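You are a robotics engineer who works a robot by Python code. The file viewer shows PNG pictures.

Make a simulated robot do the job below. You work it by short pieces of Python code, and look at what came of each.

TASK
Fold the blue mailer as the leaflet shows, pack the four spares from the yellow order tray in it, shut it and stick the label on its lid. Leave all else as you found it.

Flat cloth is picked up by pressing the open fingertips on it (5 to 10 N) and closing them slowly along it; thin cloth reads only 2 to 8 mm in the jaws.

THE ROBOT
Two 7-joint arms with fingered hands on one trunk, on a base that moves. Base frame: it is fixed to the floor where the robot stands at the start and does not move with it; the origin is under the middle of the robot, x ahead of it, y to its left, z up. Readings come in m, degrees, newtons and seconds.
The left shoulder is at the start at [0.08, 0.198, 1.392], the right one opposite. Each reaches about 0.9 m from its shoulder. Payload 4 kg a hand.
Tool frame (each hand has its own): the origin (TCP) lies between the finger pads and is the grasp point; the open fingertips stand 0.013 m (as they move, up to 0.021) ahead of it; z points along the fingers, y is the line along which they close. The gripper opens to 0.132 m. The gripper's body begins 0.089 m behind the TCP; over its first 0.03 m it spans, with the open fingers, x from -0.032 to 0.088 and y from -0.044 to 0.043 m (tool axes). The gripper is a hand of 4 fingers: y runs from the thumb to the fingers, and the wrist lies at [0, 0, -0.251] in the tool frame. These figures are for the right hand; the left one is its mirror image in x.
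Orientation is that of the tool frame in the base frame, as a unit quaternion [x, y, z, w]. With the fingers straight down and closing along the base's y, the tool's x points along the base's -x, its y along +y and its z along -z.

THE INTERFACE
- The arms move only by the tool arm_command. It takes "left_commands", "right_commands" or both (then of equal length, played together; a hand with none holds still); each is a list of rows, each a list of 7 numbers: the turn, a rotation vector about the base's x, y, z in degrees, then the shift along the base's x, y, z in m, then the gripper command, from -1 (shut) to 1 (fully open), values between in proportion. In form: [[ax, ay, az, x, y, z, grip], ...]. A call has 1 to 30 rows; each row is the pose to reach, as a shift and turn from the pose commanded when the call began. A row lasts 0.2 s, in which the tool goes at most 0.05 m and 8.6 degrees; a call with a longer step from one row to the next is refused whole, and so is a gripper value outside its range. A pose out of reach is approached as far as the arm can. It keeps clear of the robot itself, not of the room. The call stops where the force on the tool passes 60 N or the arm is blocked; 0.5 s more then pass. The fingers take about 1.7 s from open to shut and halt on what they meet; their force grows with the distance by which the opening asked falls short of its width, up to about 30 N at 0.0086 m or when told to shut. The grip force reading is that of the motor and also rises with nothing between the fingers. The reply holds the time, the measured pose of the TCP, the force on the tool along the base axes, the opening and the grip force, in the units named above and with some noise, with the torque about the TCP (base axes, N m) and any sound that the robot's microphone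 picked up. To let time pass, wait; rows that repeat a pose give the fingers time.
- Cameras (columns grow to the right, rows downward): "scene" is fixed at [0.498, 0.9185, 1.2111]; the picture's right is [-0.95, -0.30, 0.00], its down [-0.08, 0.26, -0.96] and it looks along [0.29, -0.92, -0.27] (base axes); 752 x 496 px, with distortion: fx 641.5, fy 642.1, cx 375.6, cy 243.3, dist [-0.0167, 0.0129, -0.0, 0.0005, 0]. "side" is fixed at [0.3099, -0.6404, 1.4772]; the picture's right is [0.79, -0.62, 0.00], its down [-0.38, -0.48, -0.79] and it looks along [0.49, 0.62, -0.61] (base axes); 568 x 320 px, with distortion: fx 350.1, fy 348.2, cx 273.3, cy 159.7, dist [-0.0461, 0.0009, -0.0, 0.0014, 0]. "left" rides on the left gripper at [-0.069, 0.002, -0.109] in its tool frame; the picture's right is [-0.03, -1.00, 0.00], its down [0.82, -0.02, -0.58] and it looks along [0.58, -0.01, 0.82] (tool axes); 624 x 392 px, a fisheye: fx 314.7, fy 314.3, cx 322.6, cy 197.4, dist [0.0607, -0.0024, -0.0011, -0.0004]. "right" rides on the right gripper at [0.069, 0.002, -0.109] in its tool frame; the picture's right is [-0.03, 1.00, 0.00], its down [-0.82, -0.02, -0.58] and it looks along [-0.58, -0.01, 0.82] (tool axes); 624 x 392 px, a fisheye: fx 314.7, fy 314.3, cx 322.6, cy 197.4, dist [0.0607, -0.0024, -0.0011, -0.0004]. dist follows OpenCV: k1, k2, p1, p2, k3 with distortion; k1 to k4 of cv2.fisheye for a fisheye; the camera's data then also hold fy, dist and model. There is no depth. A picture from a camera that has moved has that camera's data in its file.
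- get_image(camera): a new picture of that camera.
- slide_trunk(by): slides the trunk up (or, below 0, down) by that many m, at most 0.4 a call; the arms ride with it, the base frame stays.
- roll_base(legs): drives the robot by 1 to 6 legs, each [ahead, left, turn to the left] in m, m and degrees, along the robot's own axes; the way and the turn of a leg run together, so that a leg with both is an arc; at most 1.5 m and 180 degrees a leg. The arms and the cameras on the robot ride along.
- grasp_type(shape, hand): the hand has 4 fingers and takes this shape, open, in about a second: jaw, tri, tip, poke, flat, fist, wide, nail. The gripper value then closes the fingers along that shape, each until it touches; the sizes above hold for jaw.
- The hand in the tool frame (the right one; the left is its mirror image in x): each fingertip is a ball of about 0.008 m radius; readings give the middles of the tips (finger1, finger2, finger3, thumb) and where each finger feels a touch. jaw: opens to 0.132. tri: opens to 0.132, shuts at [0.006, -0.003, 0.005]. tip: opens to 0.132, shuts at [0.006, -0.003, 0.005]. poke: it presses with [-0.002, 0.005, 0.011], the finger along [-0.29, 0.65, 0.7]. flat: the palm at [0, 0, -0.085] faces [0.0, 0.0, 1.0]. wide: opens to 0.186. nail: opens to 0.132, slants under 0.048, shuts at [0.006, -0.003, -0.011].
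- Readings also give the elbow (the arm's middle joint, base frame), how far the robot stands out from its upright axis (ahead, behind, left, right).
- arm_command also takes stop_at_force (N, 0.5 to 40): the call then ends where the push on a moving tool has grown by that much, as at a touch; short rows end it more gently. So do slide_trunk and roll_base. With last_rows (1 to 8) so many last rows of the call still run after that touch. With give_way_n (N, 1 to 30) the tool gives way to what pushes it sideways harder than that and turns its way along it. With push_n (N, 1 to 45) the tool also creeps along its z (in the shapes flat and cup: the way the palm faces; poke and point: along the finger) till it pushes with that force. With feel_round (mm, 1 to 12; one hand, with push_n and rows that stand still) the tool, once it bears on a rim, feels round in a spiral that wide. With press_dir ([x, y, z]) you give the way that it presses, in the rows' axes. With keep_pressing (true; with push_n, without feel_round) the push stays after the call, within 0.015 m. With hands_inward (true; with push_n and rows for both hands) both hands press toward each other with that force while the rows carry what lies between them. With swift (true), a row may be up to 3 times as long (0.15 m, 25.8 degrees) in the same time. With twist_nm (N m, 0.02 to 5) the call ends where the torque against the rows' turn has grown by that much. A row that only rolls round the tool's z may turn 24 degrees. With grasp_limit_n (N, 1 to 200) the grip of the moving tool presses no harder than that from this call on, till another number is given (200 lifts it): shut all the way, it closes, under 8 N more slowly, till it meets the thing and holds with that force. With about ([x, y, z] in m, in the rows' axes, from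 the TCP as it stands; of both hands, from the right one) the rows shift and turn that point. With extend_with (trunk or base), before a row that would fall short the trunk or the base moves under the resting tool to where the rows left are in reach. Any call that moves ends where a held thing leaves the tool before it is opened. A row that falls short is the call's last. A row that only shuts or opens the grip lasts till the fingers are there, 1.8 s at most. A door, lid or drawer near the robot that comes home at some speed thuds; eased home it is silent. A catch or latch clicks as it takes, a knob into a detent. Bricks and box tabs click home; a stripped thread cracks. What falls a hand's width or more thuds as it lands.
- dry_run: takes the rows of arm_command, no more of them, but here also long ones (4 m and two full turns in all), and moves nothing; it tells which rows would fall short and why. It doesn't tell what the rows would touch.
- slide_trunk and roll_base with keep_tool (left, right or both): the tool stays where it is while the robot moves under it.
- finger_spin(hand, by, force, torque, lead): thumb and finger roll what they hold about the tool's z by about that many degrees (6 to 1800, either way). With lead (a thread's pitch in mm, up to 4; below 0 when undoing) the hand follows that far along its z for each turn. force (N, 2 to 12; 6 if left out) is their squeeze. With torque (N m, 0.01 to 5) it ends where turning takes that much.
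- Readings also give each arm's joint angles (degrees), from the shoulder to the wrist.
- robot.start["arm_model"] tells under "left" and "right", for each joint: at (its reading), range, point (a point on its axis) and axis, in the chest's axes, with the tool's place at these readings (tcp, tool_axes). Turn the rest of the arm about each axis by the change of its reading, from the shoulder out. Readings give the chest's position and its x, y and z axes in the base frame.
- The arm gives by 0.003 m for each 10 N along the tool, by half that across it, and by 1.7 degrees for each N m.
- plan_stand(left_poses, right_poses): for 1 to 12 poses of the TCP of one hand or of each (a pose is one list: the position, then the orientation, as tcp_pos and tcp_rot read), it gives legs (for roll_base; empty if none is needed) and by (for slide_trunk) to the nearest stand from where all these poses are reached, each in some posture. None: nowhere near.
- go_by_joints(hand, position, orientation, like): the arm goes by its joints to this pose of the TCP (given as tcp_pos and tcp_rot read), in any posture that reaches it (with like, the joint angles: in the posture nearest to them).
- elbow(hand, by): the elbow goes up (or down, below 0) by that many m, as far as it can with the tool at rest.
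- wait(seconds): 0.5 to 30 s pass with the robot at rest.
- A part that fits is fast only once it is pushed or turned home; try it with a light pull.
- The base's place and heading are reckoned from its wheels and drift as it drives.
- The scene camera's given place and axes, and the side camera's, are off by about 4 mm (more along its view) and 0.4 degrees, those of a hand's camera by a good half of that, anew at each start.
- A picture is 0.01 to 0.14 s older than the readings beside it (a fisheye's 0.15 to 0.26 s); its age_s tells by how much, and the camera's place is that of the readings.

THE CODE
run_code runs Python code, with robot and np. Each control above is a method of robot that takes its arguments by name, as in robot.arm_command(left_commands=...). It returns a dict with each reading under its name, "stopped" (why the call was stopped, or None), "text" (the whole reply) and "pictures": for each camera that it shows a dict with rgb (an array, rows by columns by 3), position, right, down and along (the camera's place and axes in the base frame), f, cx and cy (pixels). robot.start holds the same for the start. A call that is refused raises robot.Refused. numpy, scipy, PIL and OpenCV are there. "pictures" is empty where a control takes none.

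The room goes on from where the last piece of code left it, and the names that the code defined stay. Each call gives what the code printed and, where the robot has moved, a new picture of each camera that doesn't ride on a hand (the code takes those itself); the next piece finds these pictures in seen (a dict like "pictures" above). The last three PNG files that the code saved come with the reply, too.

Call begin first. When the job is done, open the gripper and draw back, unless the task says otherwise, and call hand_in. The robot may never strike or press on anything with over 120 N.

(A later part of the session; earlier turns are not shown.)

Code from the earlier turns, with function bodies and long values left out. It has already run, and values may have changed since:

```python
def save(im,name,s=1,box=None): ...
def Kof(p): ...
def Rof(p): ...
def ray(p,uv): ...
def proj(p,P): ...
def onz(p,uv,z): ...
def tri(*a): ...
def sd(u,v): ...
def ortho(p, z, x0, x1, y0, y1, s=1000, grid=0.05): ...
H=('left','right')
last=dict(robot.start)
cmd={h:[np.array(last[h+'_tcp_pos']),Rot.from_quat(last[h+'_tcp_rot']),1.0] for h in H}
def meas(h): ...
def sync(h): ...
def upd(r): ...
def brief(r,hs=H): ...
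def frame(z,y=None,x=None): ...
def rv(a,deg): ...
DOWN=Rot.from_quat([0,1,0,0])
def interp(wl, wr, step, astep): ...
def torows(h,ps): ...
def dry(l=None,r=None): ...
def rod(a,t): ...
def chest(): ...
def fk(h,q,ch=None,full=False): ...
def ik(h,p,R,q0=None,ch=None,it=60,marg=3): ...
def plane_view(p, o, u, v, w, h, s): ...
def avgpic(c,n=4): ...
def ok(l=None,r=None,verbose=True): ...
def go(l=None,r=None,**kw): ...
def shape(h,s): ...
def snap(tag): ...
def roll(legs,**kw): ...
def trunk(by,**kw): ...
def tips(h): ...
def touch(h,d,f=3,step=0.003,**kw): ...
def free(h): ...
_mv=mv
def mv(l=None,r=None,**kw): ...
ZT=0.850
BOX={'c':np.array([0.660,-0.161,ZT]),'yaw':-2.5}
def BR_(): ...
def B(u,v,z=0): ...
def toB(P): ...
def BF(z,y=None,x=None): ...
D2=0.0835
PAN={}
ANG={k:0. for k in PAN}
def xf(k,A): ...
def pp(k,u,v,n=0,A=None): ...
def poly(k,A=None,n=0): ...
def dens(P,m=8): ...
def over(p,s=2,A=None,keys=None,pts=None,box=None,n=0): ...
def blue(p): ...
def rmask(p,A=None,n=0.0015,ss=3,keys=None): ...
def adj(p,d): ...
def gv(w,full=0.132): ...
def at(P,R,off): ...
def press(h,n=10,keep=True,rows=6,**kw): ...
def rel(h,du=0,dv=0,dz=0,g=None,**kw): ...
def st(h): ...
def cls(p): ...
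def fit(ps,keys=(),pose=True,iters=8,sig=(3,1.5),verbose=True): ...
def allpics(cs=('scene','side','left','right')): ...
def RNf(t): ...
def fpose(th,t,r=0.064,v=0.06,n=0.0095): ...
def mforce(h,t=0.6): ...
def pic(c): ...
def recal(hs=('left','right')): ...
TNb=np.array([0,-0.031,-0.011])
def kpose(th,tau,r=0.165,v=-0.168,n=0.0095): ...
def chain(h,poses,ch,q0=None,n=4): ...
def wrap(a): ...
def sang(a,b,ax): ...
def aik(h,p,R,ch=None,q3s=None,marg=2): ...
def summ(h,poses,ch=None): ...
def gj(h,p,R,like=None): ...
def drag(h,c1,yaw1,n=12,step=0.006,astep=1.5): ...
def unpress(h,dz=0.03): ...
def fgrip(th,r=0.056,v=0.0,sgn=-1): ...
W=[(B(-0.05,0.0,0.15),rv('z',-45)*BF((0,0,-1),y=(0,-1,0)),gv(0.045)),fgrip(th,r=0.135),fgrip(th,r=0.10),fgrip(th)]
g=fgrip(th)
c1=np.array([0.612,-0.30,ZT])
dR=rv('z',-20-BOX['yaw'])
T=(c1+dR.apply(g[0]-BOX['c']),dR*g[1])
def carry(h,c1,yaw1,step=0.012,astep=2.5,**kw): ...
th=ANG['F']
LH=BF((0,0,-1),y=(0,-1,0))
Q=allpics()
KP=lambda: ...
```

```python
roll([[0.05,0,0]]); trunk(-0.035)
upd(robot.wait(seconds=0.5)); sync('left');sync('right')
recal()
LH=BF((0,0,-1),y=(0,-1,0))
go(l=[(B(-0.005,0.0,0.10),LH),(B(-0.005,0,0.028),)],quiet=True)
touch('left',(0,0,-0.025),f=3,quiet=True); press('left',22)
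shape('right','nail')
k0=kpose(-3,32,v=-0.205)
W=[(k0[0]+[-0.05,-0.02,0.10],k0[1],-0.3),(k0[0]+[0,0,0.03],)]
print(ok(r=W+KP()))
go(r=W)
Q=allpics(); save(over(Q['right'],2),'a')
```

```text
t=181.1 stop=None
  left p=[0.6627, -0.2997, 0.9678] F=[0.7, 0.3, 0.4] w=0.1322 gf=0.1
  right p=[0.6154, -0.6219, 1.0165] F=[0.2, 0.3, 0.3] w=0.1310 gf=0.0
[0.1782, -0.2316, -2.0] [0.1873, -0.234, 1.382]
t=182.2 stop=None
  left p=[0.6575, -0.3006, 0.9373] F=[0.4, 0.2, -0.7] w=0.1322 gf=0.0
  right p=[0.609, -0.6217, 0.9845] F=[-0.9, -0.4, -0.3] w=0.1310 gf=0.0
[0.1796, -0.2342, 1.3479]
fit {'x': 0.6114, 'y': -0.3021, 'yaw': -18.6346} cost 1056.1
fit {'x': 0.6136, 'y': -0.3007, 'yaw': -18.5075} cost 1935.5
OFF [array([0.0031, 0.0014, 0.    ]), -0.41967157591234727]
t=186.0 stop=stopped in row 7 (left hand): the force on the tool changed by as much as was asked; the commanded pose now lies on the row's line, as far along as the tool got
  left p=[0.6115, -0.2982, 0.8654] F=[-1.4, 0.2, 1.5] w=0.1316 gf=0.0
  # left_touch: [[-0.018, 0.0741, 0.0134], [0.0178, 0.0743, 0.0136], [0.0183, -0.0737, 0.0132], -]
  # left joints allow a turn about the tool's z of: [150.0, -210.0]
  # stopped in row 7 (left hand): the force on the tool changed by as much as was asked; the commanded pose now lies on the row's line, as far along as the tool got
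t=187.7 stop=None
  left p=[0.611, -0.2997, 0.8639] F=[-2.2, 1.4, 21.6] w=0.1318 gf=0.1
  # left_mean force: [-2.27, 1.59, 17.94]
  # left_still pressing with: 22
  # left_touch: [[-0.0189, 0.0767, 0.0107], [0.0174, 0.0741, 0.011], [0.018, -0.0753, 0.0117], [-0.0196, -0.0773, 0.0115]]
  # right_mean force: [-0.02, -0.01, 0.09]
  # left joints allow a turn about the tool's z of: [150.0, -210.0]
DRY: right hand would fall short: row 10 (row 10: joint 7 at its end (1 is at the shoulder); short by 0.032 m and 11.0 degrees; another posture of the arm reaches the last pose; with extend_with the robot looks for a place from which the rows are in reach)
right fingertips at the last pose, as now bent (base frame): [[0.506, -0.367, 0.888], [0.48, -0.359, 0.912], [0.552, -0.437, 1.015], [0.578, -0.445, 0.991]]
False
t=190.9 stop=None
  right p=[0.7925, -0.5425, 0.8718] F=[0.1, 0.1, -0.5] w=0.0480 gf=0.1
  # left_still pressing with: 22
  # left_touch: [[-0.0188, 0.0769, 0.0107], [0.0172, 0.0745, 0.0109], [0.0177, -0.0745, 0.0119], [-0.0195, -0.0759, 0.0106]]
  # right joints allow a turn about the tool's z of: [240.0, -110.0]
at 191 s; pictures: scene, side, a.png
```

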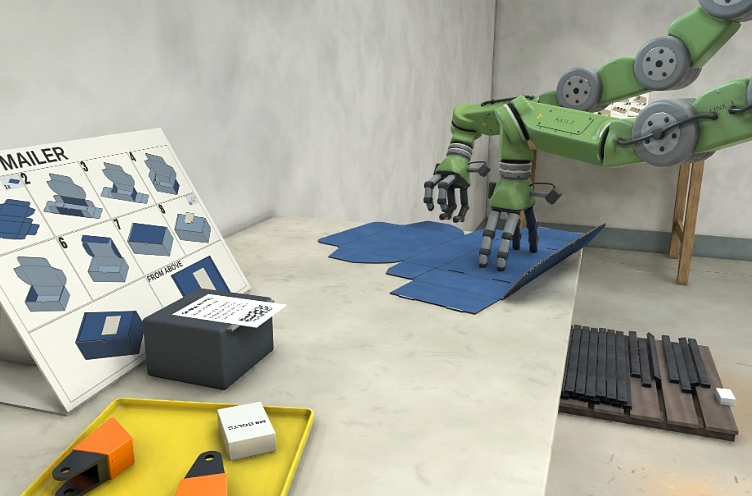

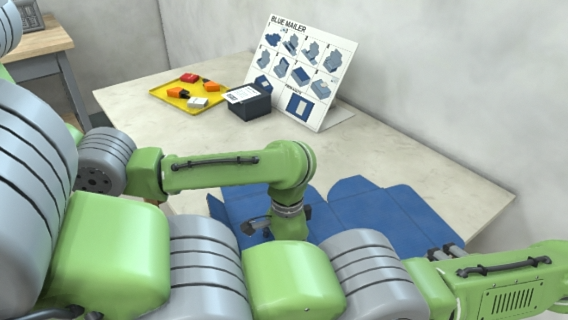

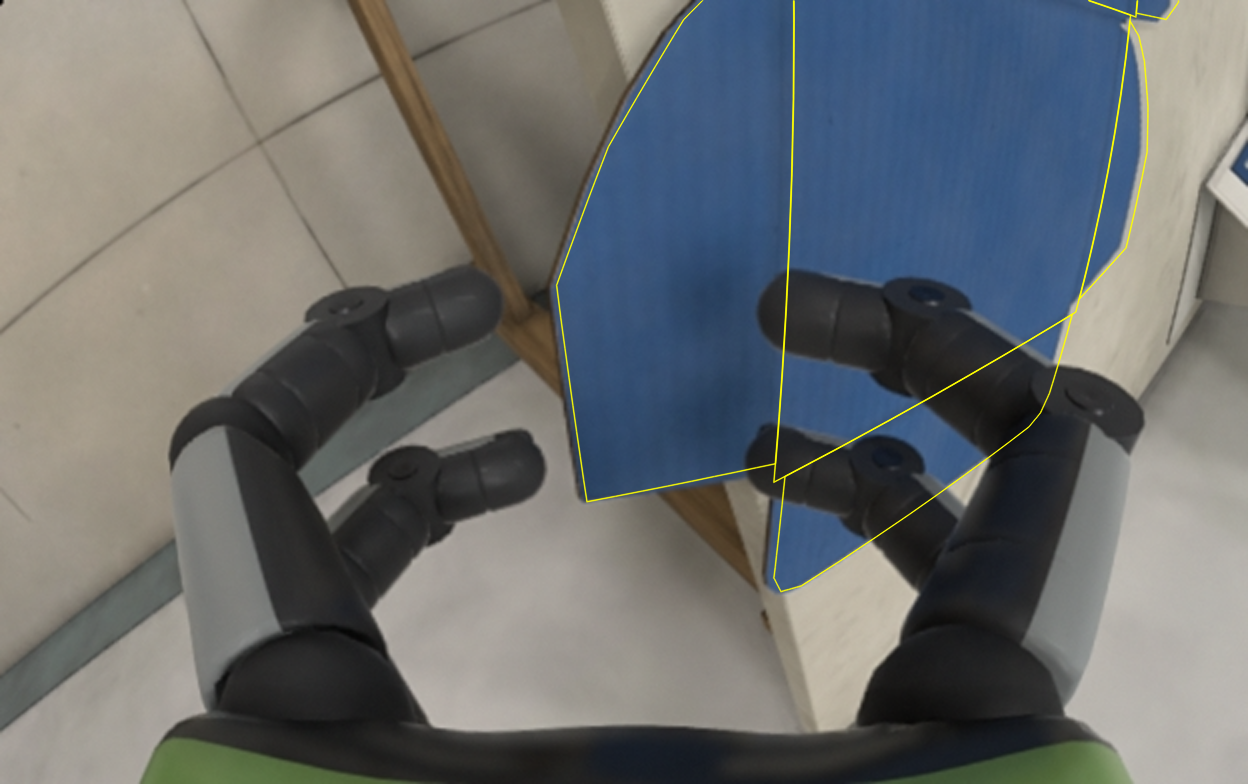

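```python
def kpose(th,tau,r=0.165,v=-0.168,n=0.0095,lag=0):
    a=np.radians(th); n=n+0.018*abs(np.sin(np.radians(lag))); P=B(D2+r*np.cos(a)+n*np.sin(a),v,0.0015+r*np.sin(a)-n*np.cos(a))
    R=BR_()*rv('y',-(th-lag))*rv('x',tau)*DOWN
    return (at(P,R,TNb),R)
def kp(th):
    return kpose(th,np.interp(th,[0,15,30,60,90],[32,42,52,65,70]),v=np.interp(th,[0,15,30,60],[-.170,-.165,-.157,-.15]),lag=np.interp(th,[90,140],[0,25]))
mv(r=[kpose(-1.5,32,v=-0.205),kpose(-1.5,32,v=-0.170)],step=0.006,stop_at_force=4); st('right')
for th in (4,10,20,30):
    _mv(r=kp(th),step=0.01,quiet=True); print(th,end=' '); mforce('right')
save(pic('scene'),'a',3,(300,130,640,340)); save(pic('right'),'b',1.5)
```

```text
t=194.5 stop=None
  right p=[0.8092, -0.51, 0.845] F=[-0.2, 0.2, -0.4] w=0.0480 gf=0.0
  # left_still pressing with: 22
  # left_touch: [[-0.0193, 0.0773, 0.0106], [0.0179, 0.0749, 0.0106], [0.0183, -0.0752, 0.0107], [-0.0189, -0.0776, 0.011]]
  # right joints allow a turn about the tool's z of: [240.0, -110.0]
right F [-0.3  0.1 -0.4] tips [[0.2343, -0.1158, 0.0208], [0.2707, -0.116, 0.02], [0.2702, -0.1691, -0.0117], [0.2344, -0.17, -0.0122]] []
4 right meanF [-0.58 -0.17 -0.44] ['right_touch: [-, -, [-0.0191, -0.0266, -0.0159], -]']
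10 right meanF [ 0.37 -0.42 -1.11] ['right_touch: [-, -, [-0.0192, -0.0259, -0.0164], -]']
20 right meanF [ 0.52 -1.64 -1.62] ['right_touch: [-, -, [-0.0193, -0.0261, -0.0148], [0.0184, -0.0249, -0.015]]']
30 right meanF [ 1.01 -2.32 -2.23] ['right_touch: [-, -, [-0.0176, -0.025, -0.0124], [0.0183, -0.0249, -0.013]]']
at 201 s; pictures: scene, side, a.png, b.png
```

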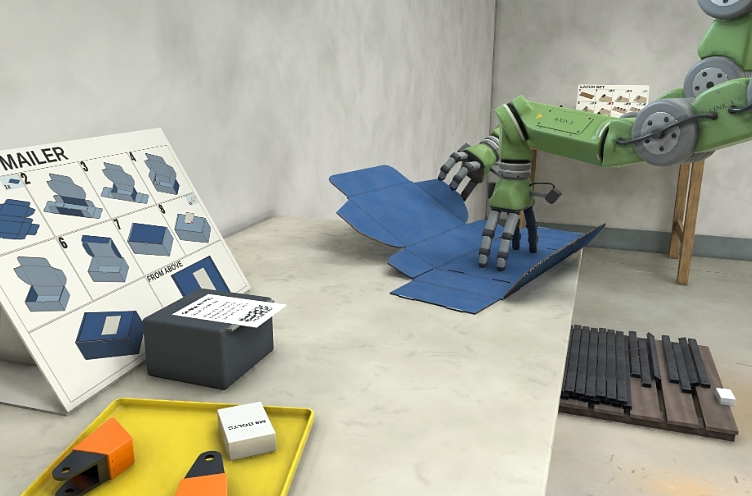

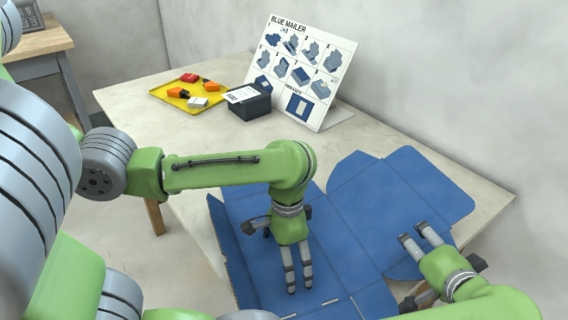

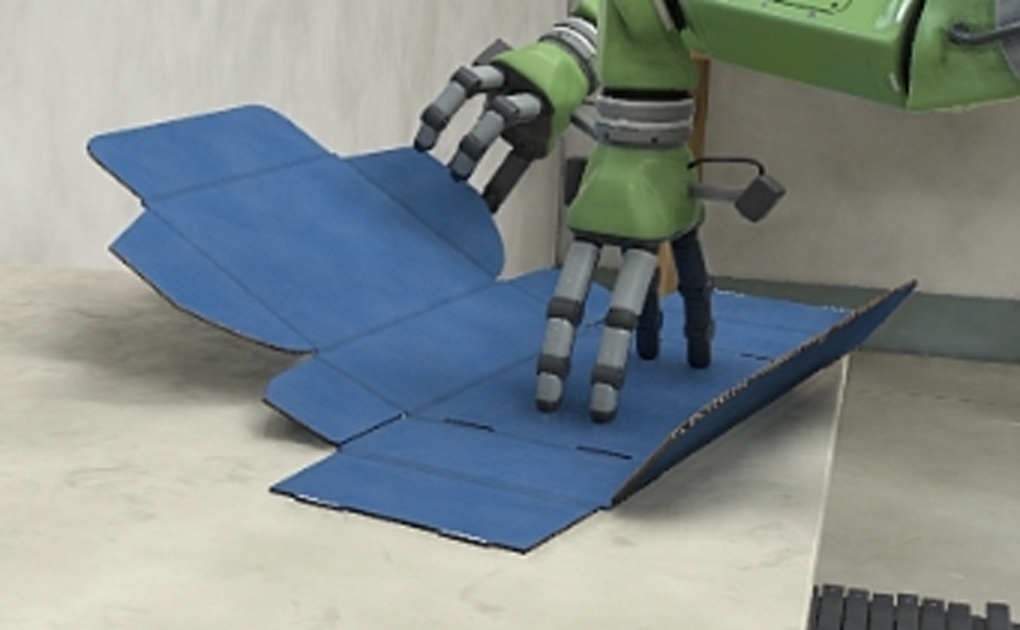

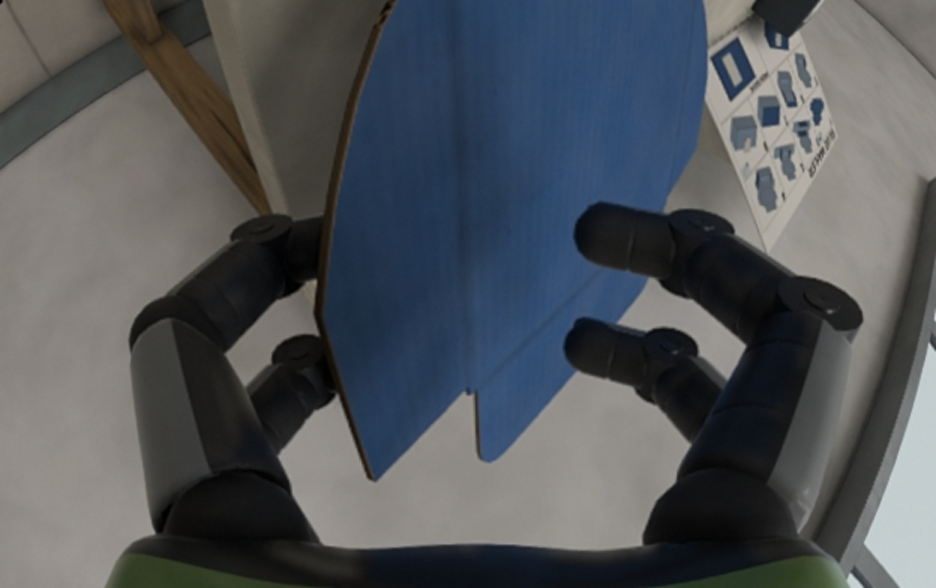

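```python
for th in (42,54,66,78):
    _mv(r=[kp(th-6),kp(th)],step=0.01,quiet=True); print(th,end=' '); mforce('right')
save(pic('scene'),'a',3,(300,60,640,340))
for th in (68,58,50,44,38):
    _mv(r=[kp(th+4),kp(th)],step=0.01,quiet=True); print(th,end=' '); F=mforce('right')
    if 'right_touch' not in last['text']: break
THK=th
ANG['K']=th-3;ANG['lid']=3
Q=allpics(); fit([Q['scene'],Q['side']],['K','lid'],sig=(4,2))
save(over(Q['scene'],3,box=(300,60,640,340)),'b')
```

```text
42 right meanF [ 1.35 -1.39 -1.47] ['right_touch: [-, -, [-0.0182, -0.0244, -0.0128], -]']
54 right meanF [ 1.82 -1.79 -1.25] ['right_touch: [-, -, [-0.0194, -0.0238, -0.0122], [0.0171, -0.0232, -0.0118]]']
66 right meanF [ 1.86 -2.15  0.09] ['right_touch: [-, -, [-0.0173, -0.0187, -0.0123], [0.0188, -0.0199, -0.0121]]']
78 right meanF [ 1.78 -1.05 -0.71] ['right_touch: [-, -, [-0.0178, -0.02, -0.0117], [0.0197, -0.0203, -0.0116]]']
68 right meanF [ 1.45 -0.86 -0.14] ['right_touch: [-, -, [-0.0183, -0.0199, -0.0115], [0.0183, -0.0202, -0.0116]]']
58 right meanF [ 0.82 -0.11 -0.38] ['right_touch: [-, -, [-0.0181, -0.0205, -0.0133], [0.0178, -0.0204, -0.0132]]']
50 right meanF [ 0.82 -0.5  -0.66] ['right_touch: [-, -, [-0.0174, -0.0189, -0.0137], [0.0179, -0.0194, -0.0137]]']
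44 right meanF [ 0.35 -0.11  0.21] []
fit {'x': 0.6144, 'y': -0.3008, 'yaw': -19.0583, 'K': 43.9363, 'lid': -1.1852} cost 1084.6
at 216 s; pictures: scene, side, a.png, b.png
```

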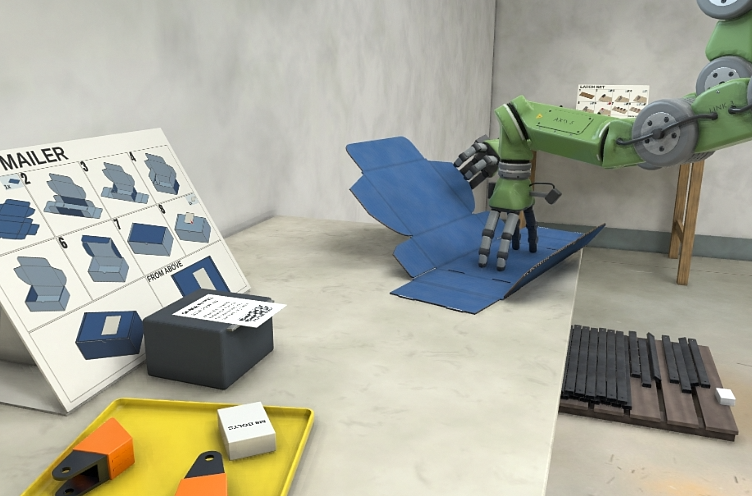

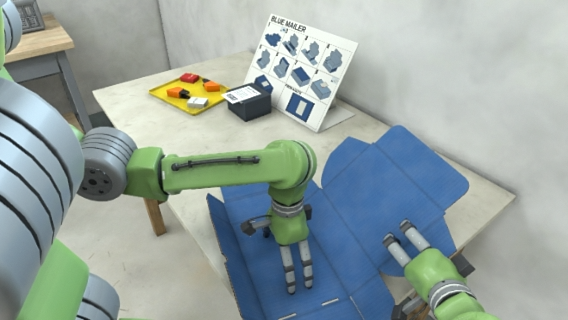

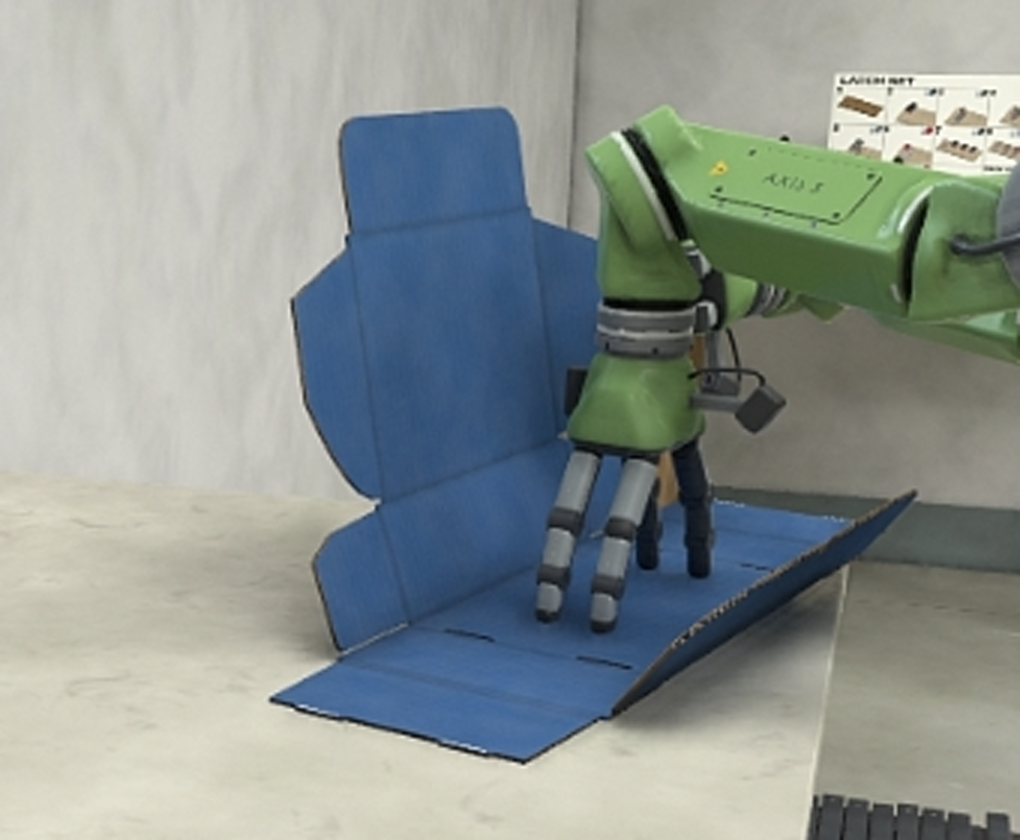

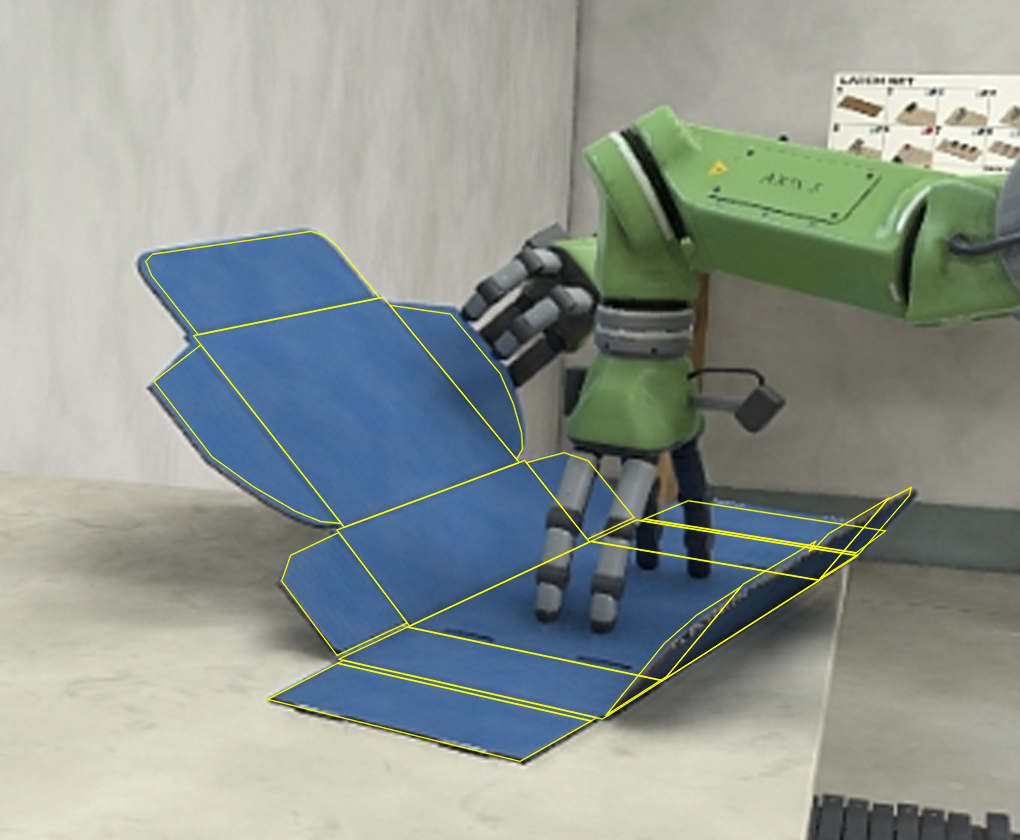

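```python
unpress('left',0.04)
LU=BF((0,0,-1),y=(-1,0,0))
go(l=[(B(-0.005,0.05,0.11),),(B(-0.005,0.17,0.11),rv('z',-45)*BF((0,0,-1),y=(0,-1,0))),(B(0,0.25,0.08),LU,gv(0.122)),(B(0,0.25,0.028),)],quiet=True)
Q=allpics(); fit([Q['scene'],Q['side'],Q['left']],['K','lid'],sig=(3,1.5))
save(over(Q['left'],2),'a')
go(l=(B(0,0.251,0.028),BF((0,0,-1),y=(-1,0,0))),quiet=True)
touch('left',(0,0,-0.025),f=3,quiet=True); press('left',28); st('left')
print(ok(r=[kp(t) for t in (60,75,90,105,120,130,140)]))
```

```text
fit {'x': 0.614, 'y': -0.2945, 'yaw': -18.9277, 'K': 38.604, 'lid': 4.395} cost 1466.1
t=223.9 stop=stopped in row 6 (left hand): the force on the tool changed by as much as was asked; the commanded pose now lies on the row's line, as far along as the tool got
  left p=[0.6973, -0.0567, 0.8658] F=[0.0, -0.2, 0.0] w=0.1209 gf=0.0
  # right_touch: [-, -, [-0.0187, -0.0248, -0.0141], -]
  # left joints allow a turn about the tool's z of: [30.0, -330.0]
  # stopped in row 6 (left hand): the force on the tool changed by as much as was asked; the commanded pose now lies on the row's line, as far along as the tool got
t=225.6 stop=None
  left p=[0.6979, -0.0574, 0.8652] F=[-3.6, 1.9, 27.9] w=0.1232 gf=6.5
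  # left_mean force: [-1.89, 1.14, 23.03]
  # left_still pressing with: 28
  # left_touch: [[-0.0183, 0.0751, 0.0123], [0.0191, 0.0759, 0.012], [0.0186, -0.074, 0.0129], [-0.0179, -0.0721, 0.0132]]
  # right_mean force: [0.56, 0.09, -0.29]
  # left joints allow a turn about the tool's z of: [20.0, -340.0]
left F [-4.   0.6 27.9] tips [[-0.067, 0.2696, 0.01], [-0.0689, 0.2338, 0.0099], [0.0704, 0.2329, 0.0092], [0.0707, 0.2692, 0.0089]] ['left_touch: [[-0.0183, 0.0751, 0.0123], [0.0191, 0.0759, 0.012], [0.0186, -0.074, 0.0129], [-0.0179, -0.0721, 0.0132]]']
True
at 226 s; pictures: scene, side, a.png
```

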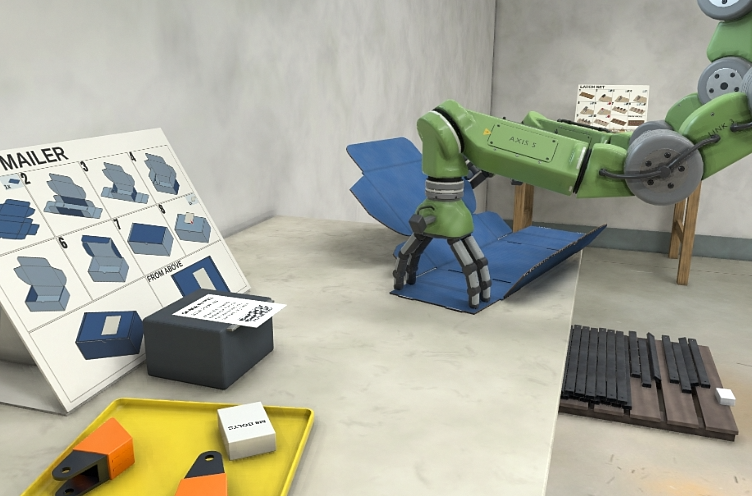

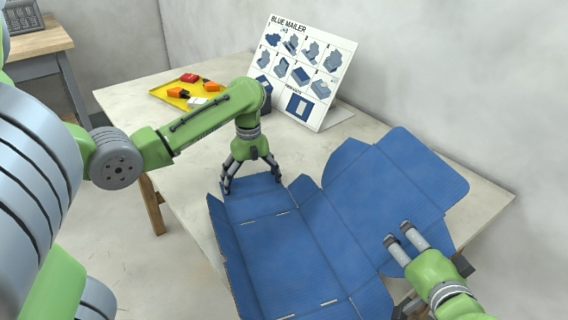

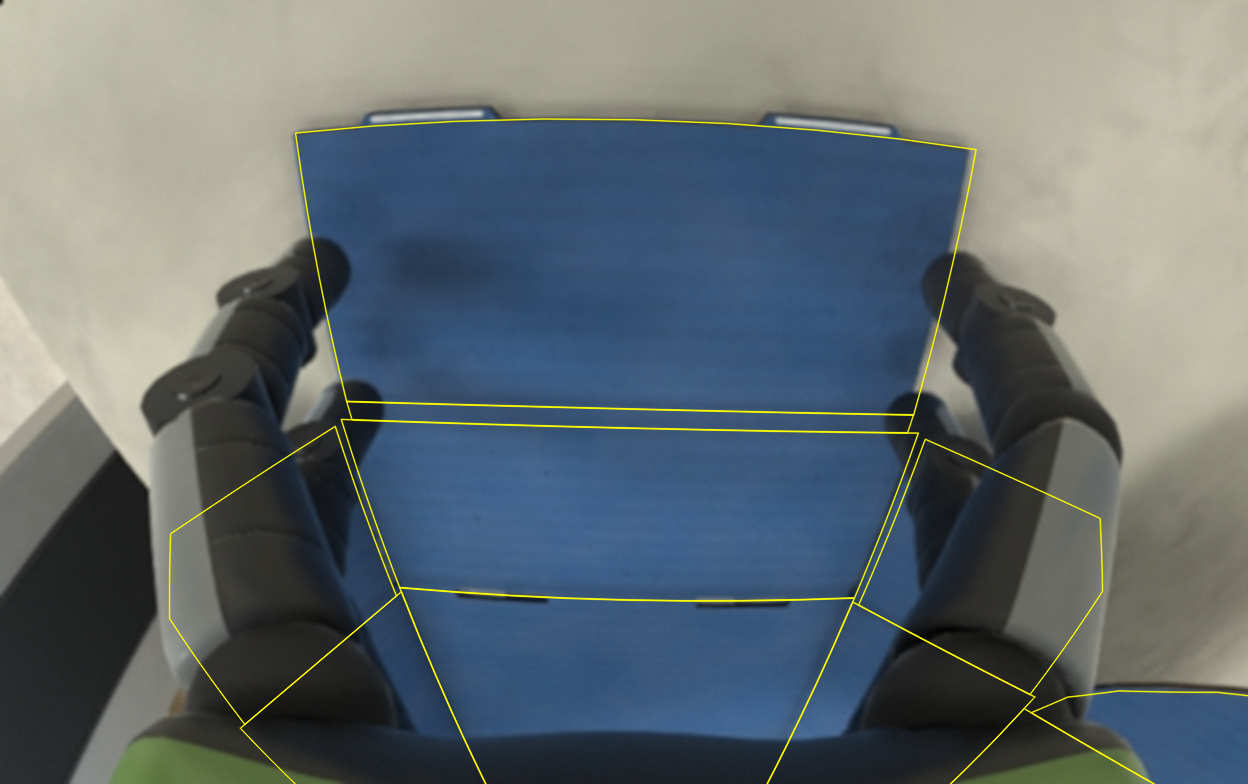

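```python
BOX['c'][:2]=[0.614,-0.2985]
for th in (60,75,90,105,115,125):
    _mv(r=[kp(th-10),kp(th-5),kp(th)],step=0.01,quiet=True); print(th,end=' '); F=mforce('right')
    if np.linalg.norm(F)>6: break
ANG['K']=th-5;ANG['lid']=8
Q=allpics(); fit([Q['scene'],Q['side']],['K','lid'],sig=(4,2))
save(over(Q['scene'],3,box=(300,60,640,340)),'a');save(over(Q['side'],3,box=(150,60,500,320)),'b')
```

```text
60 right meanF [ 0.67 -0.56 -0.17] ['right_touch: [-, -, [-0.019, -0.0249, -0.0115], -]']
75 right meanF [ 1.44 -0.12 -0.51] ['right_touch: [-, -, [-0.0183, -0.0244, -0.0121], [0.0173, -0.0248, -0.0124]]']
90 right meanF [ 1.31  0.04 -0.82] ['right_touch: [-, -, [-0.0185, -0.0237, -0.0113], [0.0181, -0.024, -0.0126]]']
105 right meanF [ 1.42 -0.96  0.22] ['right_touch: [-, -, -, [0.0185, -0.0254, -0.0113]]']
115 right meanF [ 1.04 -1.4   0.02] ['right_touch: [-, -, -, [0.0204, -0.0252, -0.0105]]']
125 right meanF [ 1.21 -0.79  0.45] ['right_touch: [-, -, -, [0.0196, -0.0251, -0.0103]]']
fit {'x': 0.611, 'y': -0.2971, 'yaw': -20.2112, 'K': 121.46, 'lid': 1.2929} cost 1067.7
at 239 s; pictures: scene, side, a.png, b.png
```

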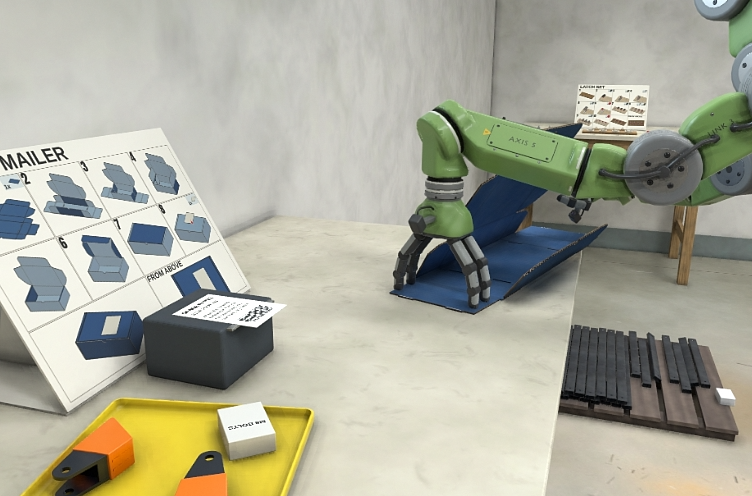

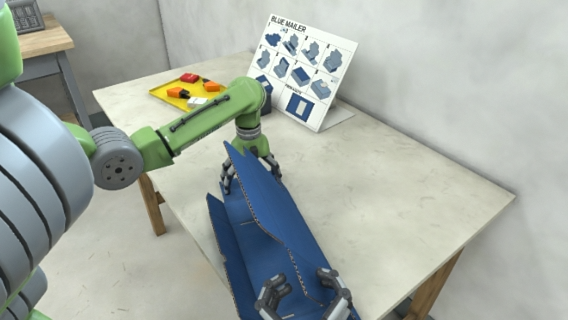

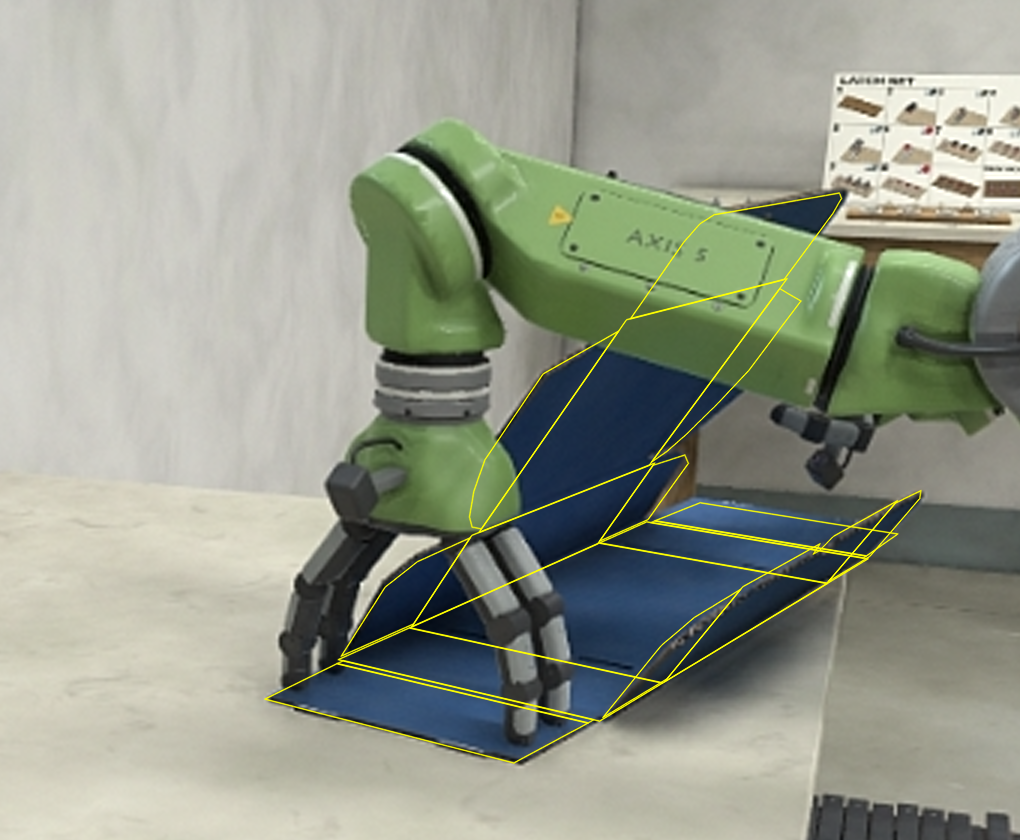

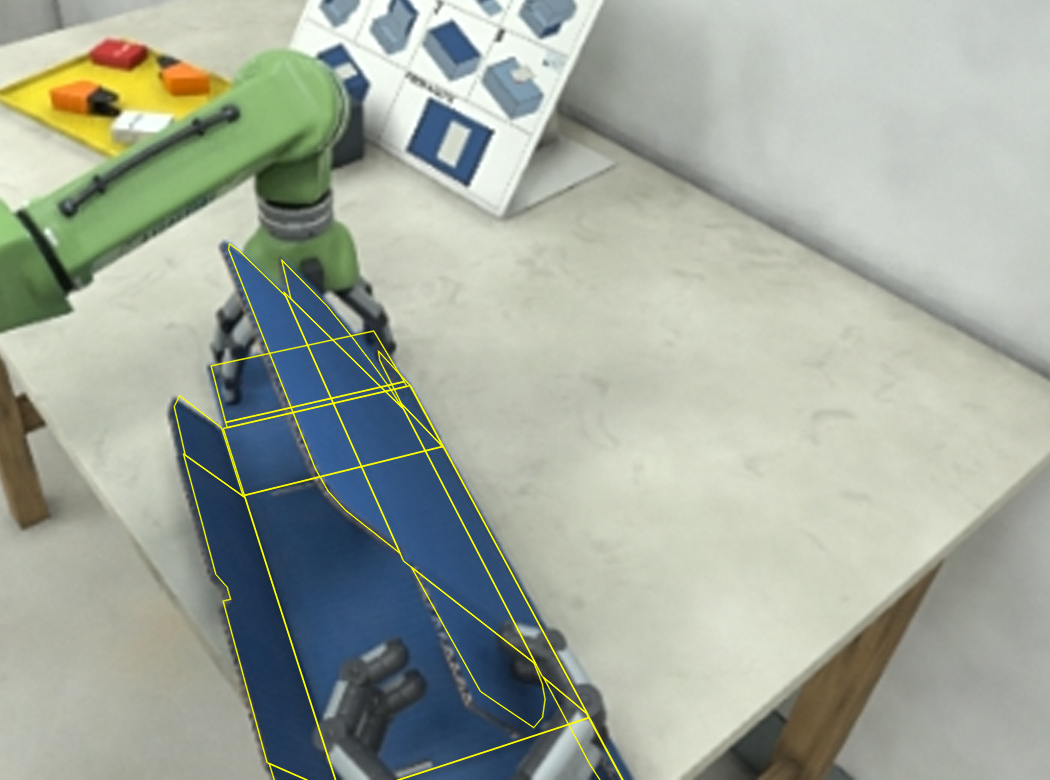

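```python
def kback(th0):
    for th in range(th0,50,-5):
        _mv(r=kp(th),step=0.01,quiet=True)
        if 'right_touch' not in last['text']: break
    _mv(r=kp(th-4),step=0.01,quiet=True); upd(robot.wait(seconds=2))
    print('free at',th, 'right_touch' in last['text']); ANG['K']=th-2;ANG['lid']=2
    Q=allpics(); fit([Q['scene'],Q['side']],['K','lid'],sig=(4,2))
    save(over(Q['scene'],3,box=(300,60,640,340)),'a');save(over(Q['side'],3,box=(150,60,500,320)),'b')
kback(115)
```

```text
free at 95 False
fit {'x': 0.61, 'y': -0.2973, 'yaw': -19.5865, 'K': 90.2575, 'lid': 0.5088} cost 1079.6
at 246 s; pictures: scene, side, a.png, b.png
```

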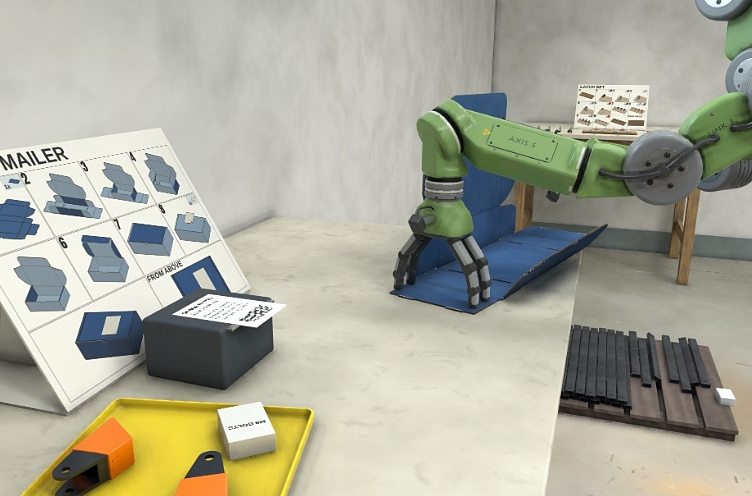

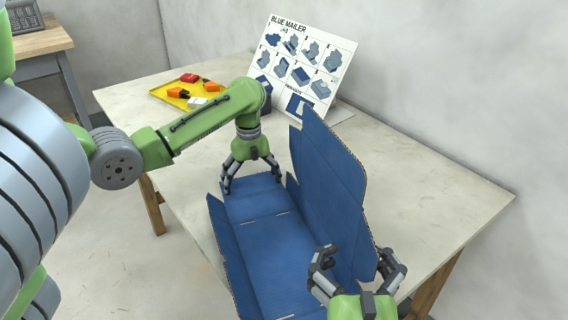

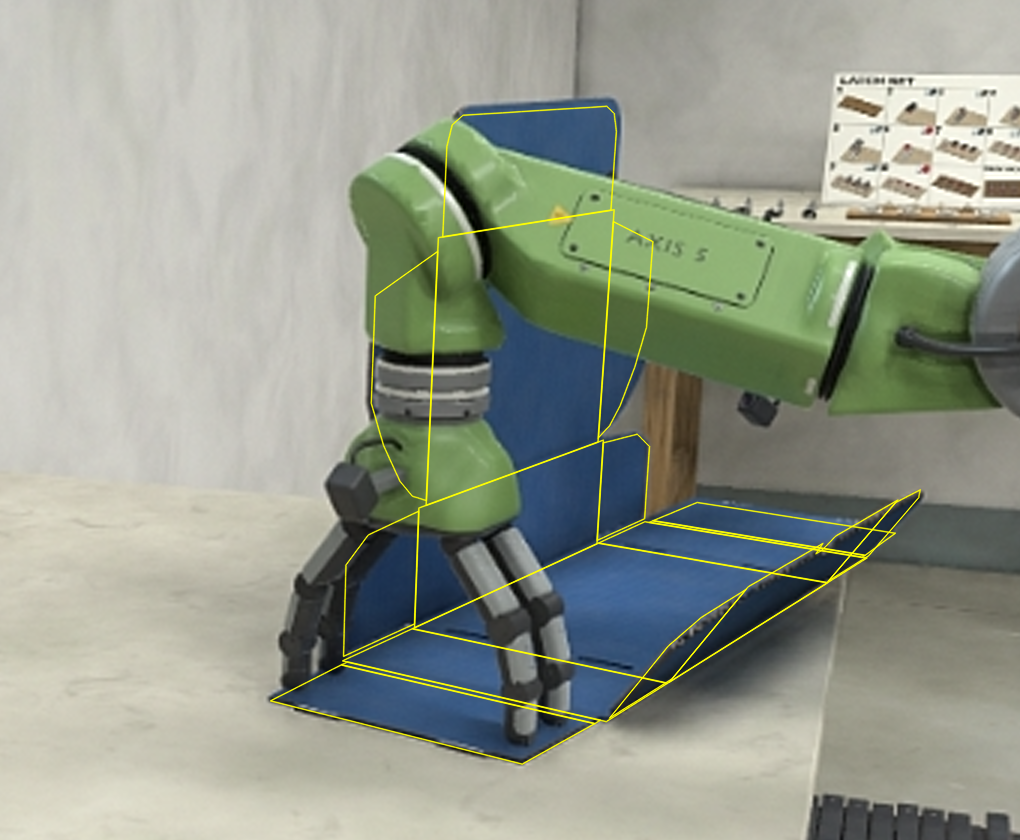

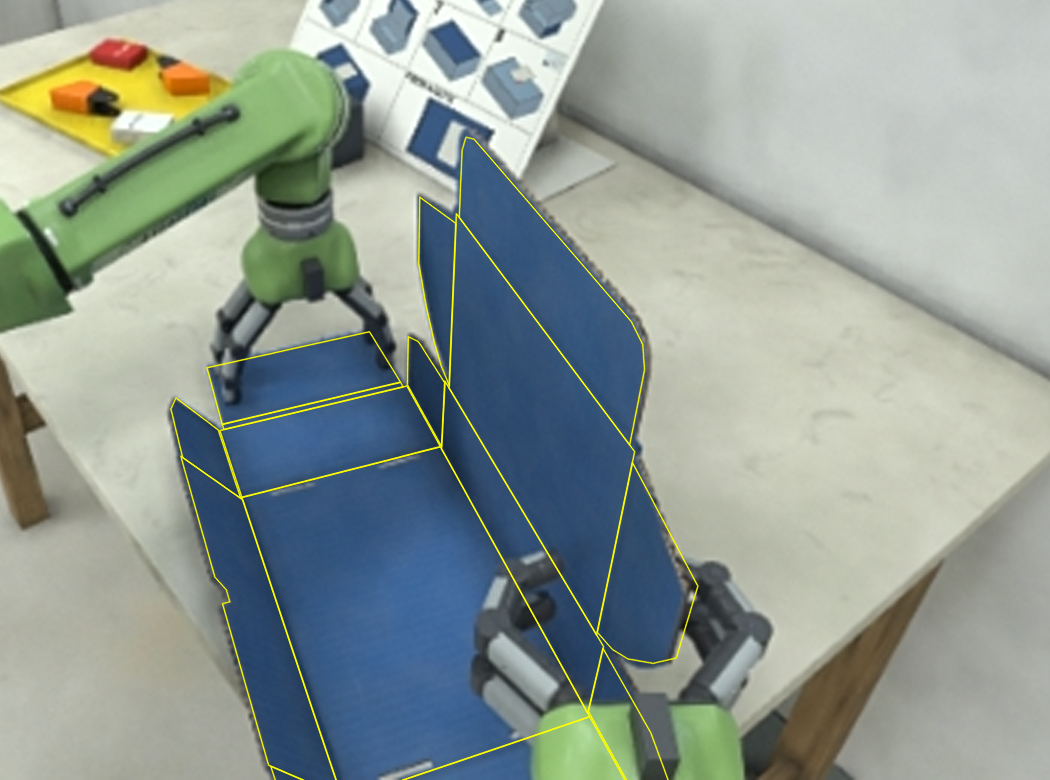

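```python
# lid is a little longer than first modelled
PAN['lid']=('K',(.160,0),(0,-1),[(.160,-.117),(.160,.117),(.322,.117),(.322,-.117)])
PAN['K']=('floor',(D2,0),(0,-1),[(D2,-.1255),(D2,.1255),(.160,.1255),(.160,-.1255)])
PAN['T']=('lid',(.322,0),(0,-1),[(.322,-.112),(.322,.112),(.375,.112),(.387,.107),(.392,.095),(.392,-.095),(.387,-.107),(.375,-.112)])
for s,n in ((1,'L'),(-1,'R')):
    PAN['f'+n]=('lid',(0,s*.117),(s,0),[(.163,s*.117),(.168,s*.135),(.18,s*.151),(.205,s*.170),(.233,s*.184),(.295,s*.184),(.314,s*.117)])
sync('right')
p,R=cmd['right'][:2]
go(r=(p+BR_().apply([0,-0.08,0]),),step=0.02,quiet=True)
RH=BF((0,0,-1),y=(0,1,0))
f0=fpose(45,18,v=0.05)
W=[(B(-0.02,-0.24,0.17),BR_()*rv('y',-45)*rv('x',35)*DOWN),(B(-0.09,-0.12,0.15),BR_()*rv('y',-20)*rv('z',-45)*DOWN),(f0[0]+BR_().apply([-0.015,0,0.08]),f0[1]),(f0[0]+BR_().apply([-0.015,0,0]),),f0]
print(last['right_joint angles'],summ('right',[w for w in W if len(w)>1]))
print(ok(r=W+[fpose(70,8,v=.05),fpose(90,0,v=.05),fpose(125,-3,v=.05)]))
print(aik('right',*f0)[::5].round())
```

```text
[53.6, -18.7, 34.6, 76.2, 140.5, -133.8, -128.5] 0/15 6/6 11/11 30/30
DRY: right hand would fall short: row 3, 4, 5, 6, 7, 8, 9, 10, 11, 12, 13 (row 3: the arm would meet the robot's body; short by 0.049 m and 24.0 degrees; another posture of the arm reaches the last pose; with extend_with the robot looks for a place from which the rows are in reach)
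right fingertips at the last pose, as now bent (base frame): [[0.569, -0.247, 0.91], [0.581, -0.213, 0.91], [0.639, -0.234, 0.907], [0.627, -0.267, 0.906]]
False
[[ -52.   12.  -24.  130.   40. -145.  -61.]
 [ -52.    8.  -16.  127.  104.  145.    3.]
 [ -52.    2.   -4.  121.   40. -145.  -61.]
 [ -52.   -2.    4.  116.  105.  144.    5.]
 [ -52.   -8.   16.  109.   37. -141.  -63.]
 [ -52.  -13.   24.  105.  109.  139.    9.]
 [ -52.  -19.   36.   97.   33. -135.  -67.]
 [ -52.  -24.   44.   91.  115.  131.   16.]
 [ -52.  -30.   56.   82.   27. -126.  -71.]
 [ -52.  -35.   64.   76.  121.  122.   24.]
 [ -52.  -41.   76.   66.   22. -116.  -75.]
 [ -52.  -45.   84.   59.  127.  111.   32.]]
at 247 s; pictures: scene, side
```

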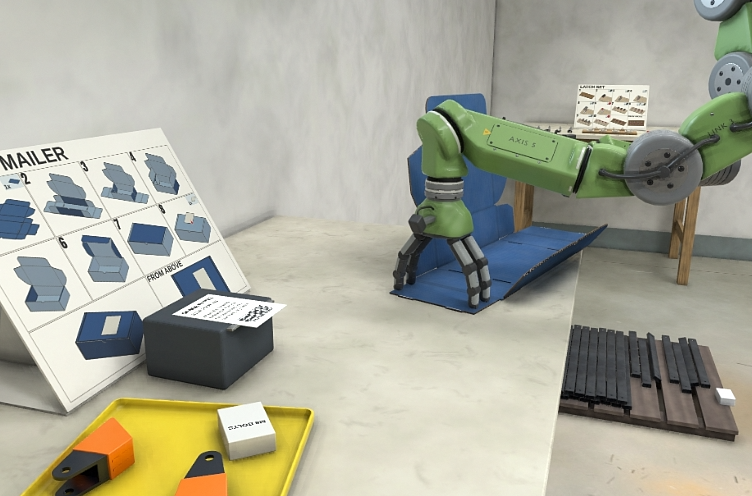

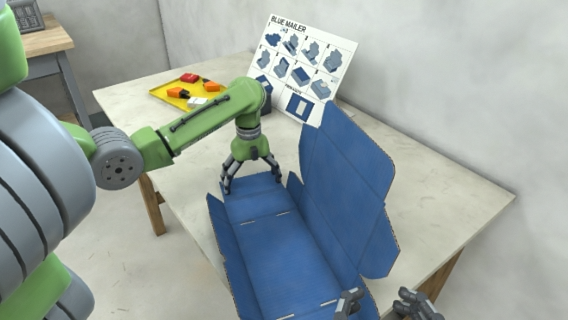

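```python
unpress('left',0.05)
go(l=(B(-0.03,0.28,0.12),),r=[(B(0.0,-0.27,0.16),BR_()*rv('y',-45)*rv('x',35)*DOWN),(B(0.0,-0.30,0.13),BR_()*rv('y',-10)*DOWN)],quiet=True)
def goto_base(x,y,hd,**kw):
    bx,by,bh=last['robot x, y, heading']; d=rv('z',-bh).apply([x-bx,y-by,0])
    legs=[[float(d[0]),float(d[1]),0]]
    if abs(hd-bh)>0.5: legs.append([0,0,float(hd-bh)])
    r=roll(legs,**kw); upd(robot.wait(seconds=0.5))
    for h in H:
        if free(h): sync(h)
    return r
trunk(0.05)
goto_base(0.115,-0.125,-19,keep_tool='both')
print(toB(meas('left')[0]),toB(meas('right')[0]))
```

```text
t=248.3 stop=stopped in row 2 (left hand): the held thing left the tool; the commanded pose is now the measured one
  left p=[0.6968, -0.0581, 0.8885] F=[0.4, 0.6, -0.3] w=0.1227 gf=0.0
  # left joints allow a turn about the tool's z of: [30.0, -330.0]
  # stopped in row 2 (left hand): the held thing left the tool; the commanded pose is now the measured one
t=252.1 stop=stopped in row 14 (right hand): the arm was blocked (arm near the robot's body); the commanded pose is now the measured one
  left p=[0.6762, -0.0236, 0.9709] F=[0.5, -0.6, 0.2] w=0.1228 gf=0.1
  right p=[0.5172, -0.5613, 0.9973] F=[-0.3, -0.3, 0.6] w=0.0478 gf=0.1
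  # left joints allow a turn about the tool's z of: [40.0, -320.0]
  # right joints allow a turn about the tool's z of: [20.0, -140.0]
  # stops so far: 1
  # stopped in row 14 (right hand): the arm was blocked (arm near the robot's body); the commanded pose is now the measured one
t=253.3 stop=None
  left p=[0.6769, -0.0236, 1.0189] F=[1.2, 0.6, 0.1] w=0.1228 gf=0.1
  right p=[0.5181, -0.56, 1.0455] F=[-0.8, 0.3, 0.0] w=0.0478 gf=0.1
  # stops so far: 1
[0.18, -0.2323, 1.391]
t=259.2 stop=None
  left p=[0.6763, -0.0257, 1.0217] F=[-0.1, 0.7, 0.2] w=0.1228 gf=0.1
  right p=[0.5168, -0.5638, 1.0473] F=[-0.5, -0.3, 0.8] w=0.0478 gf=0.0
  # stops so far: 1
[0.1129, -0.1235, -19.7] [0.1163, -0.1258, 1.3908]
[-0.0287  0.2781  0.1716] [ 0.0015 -0.2823  0.1972]
at 260 s; pictures: scene, side
```

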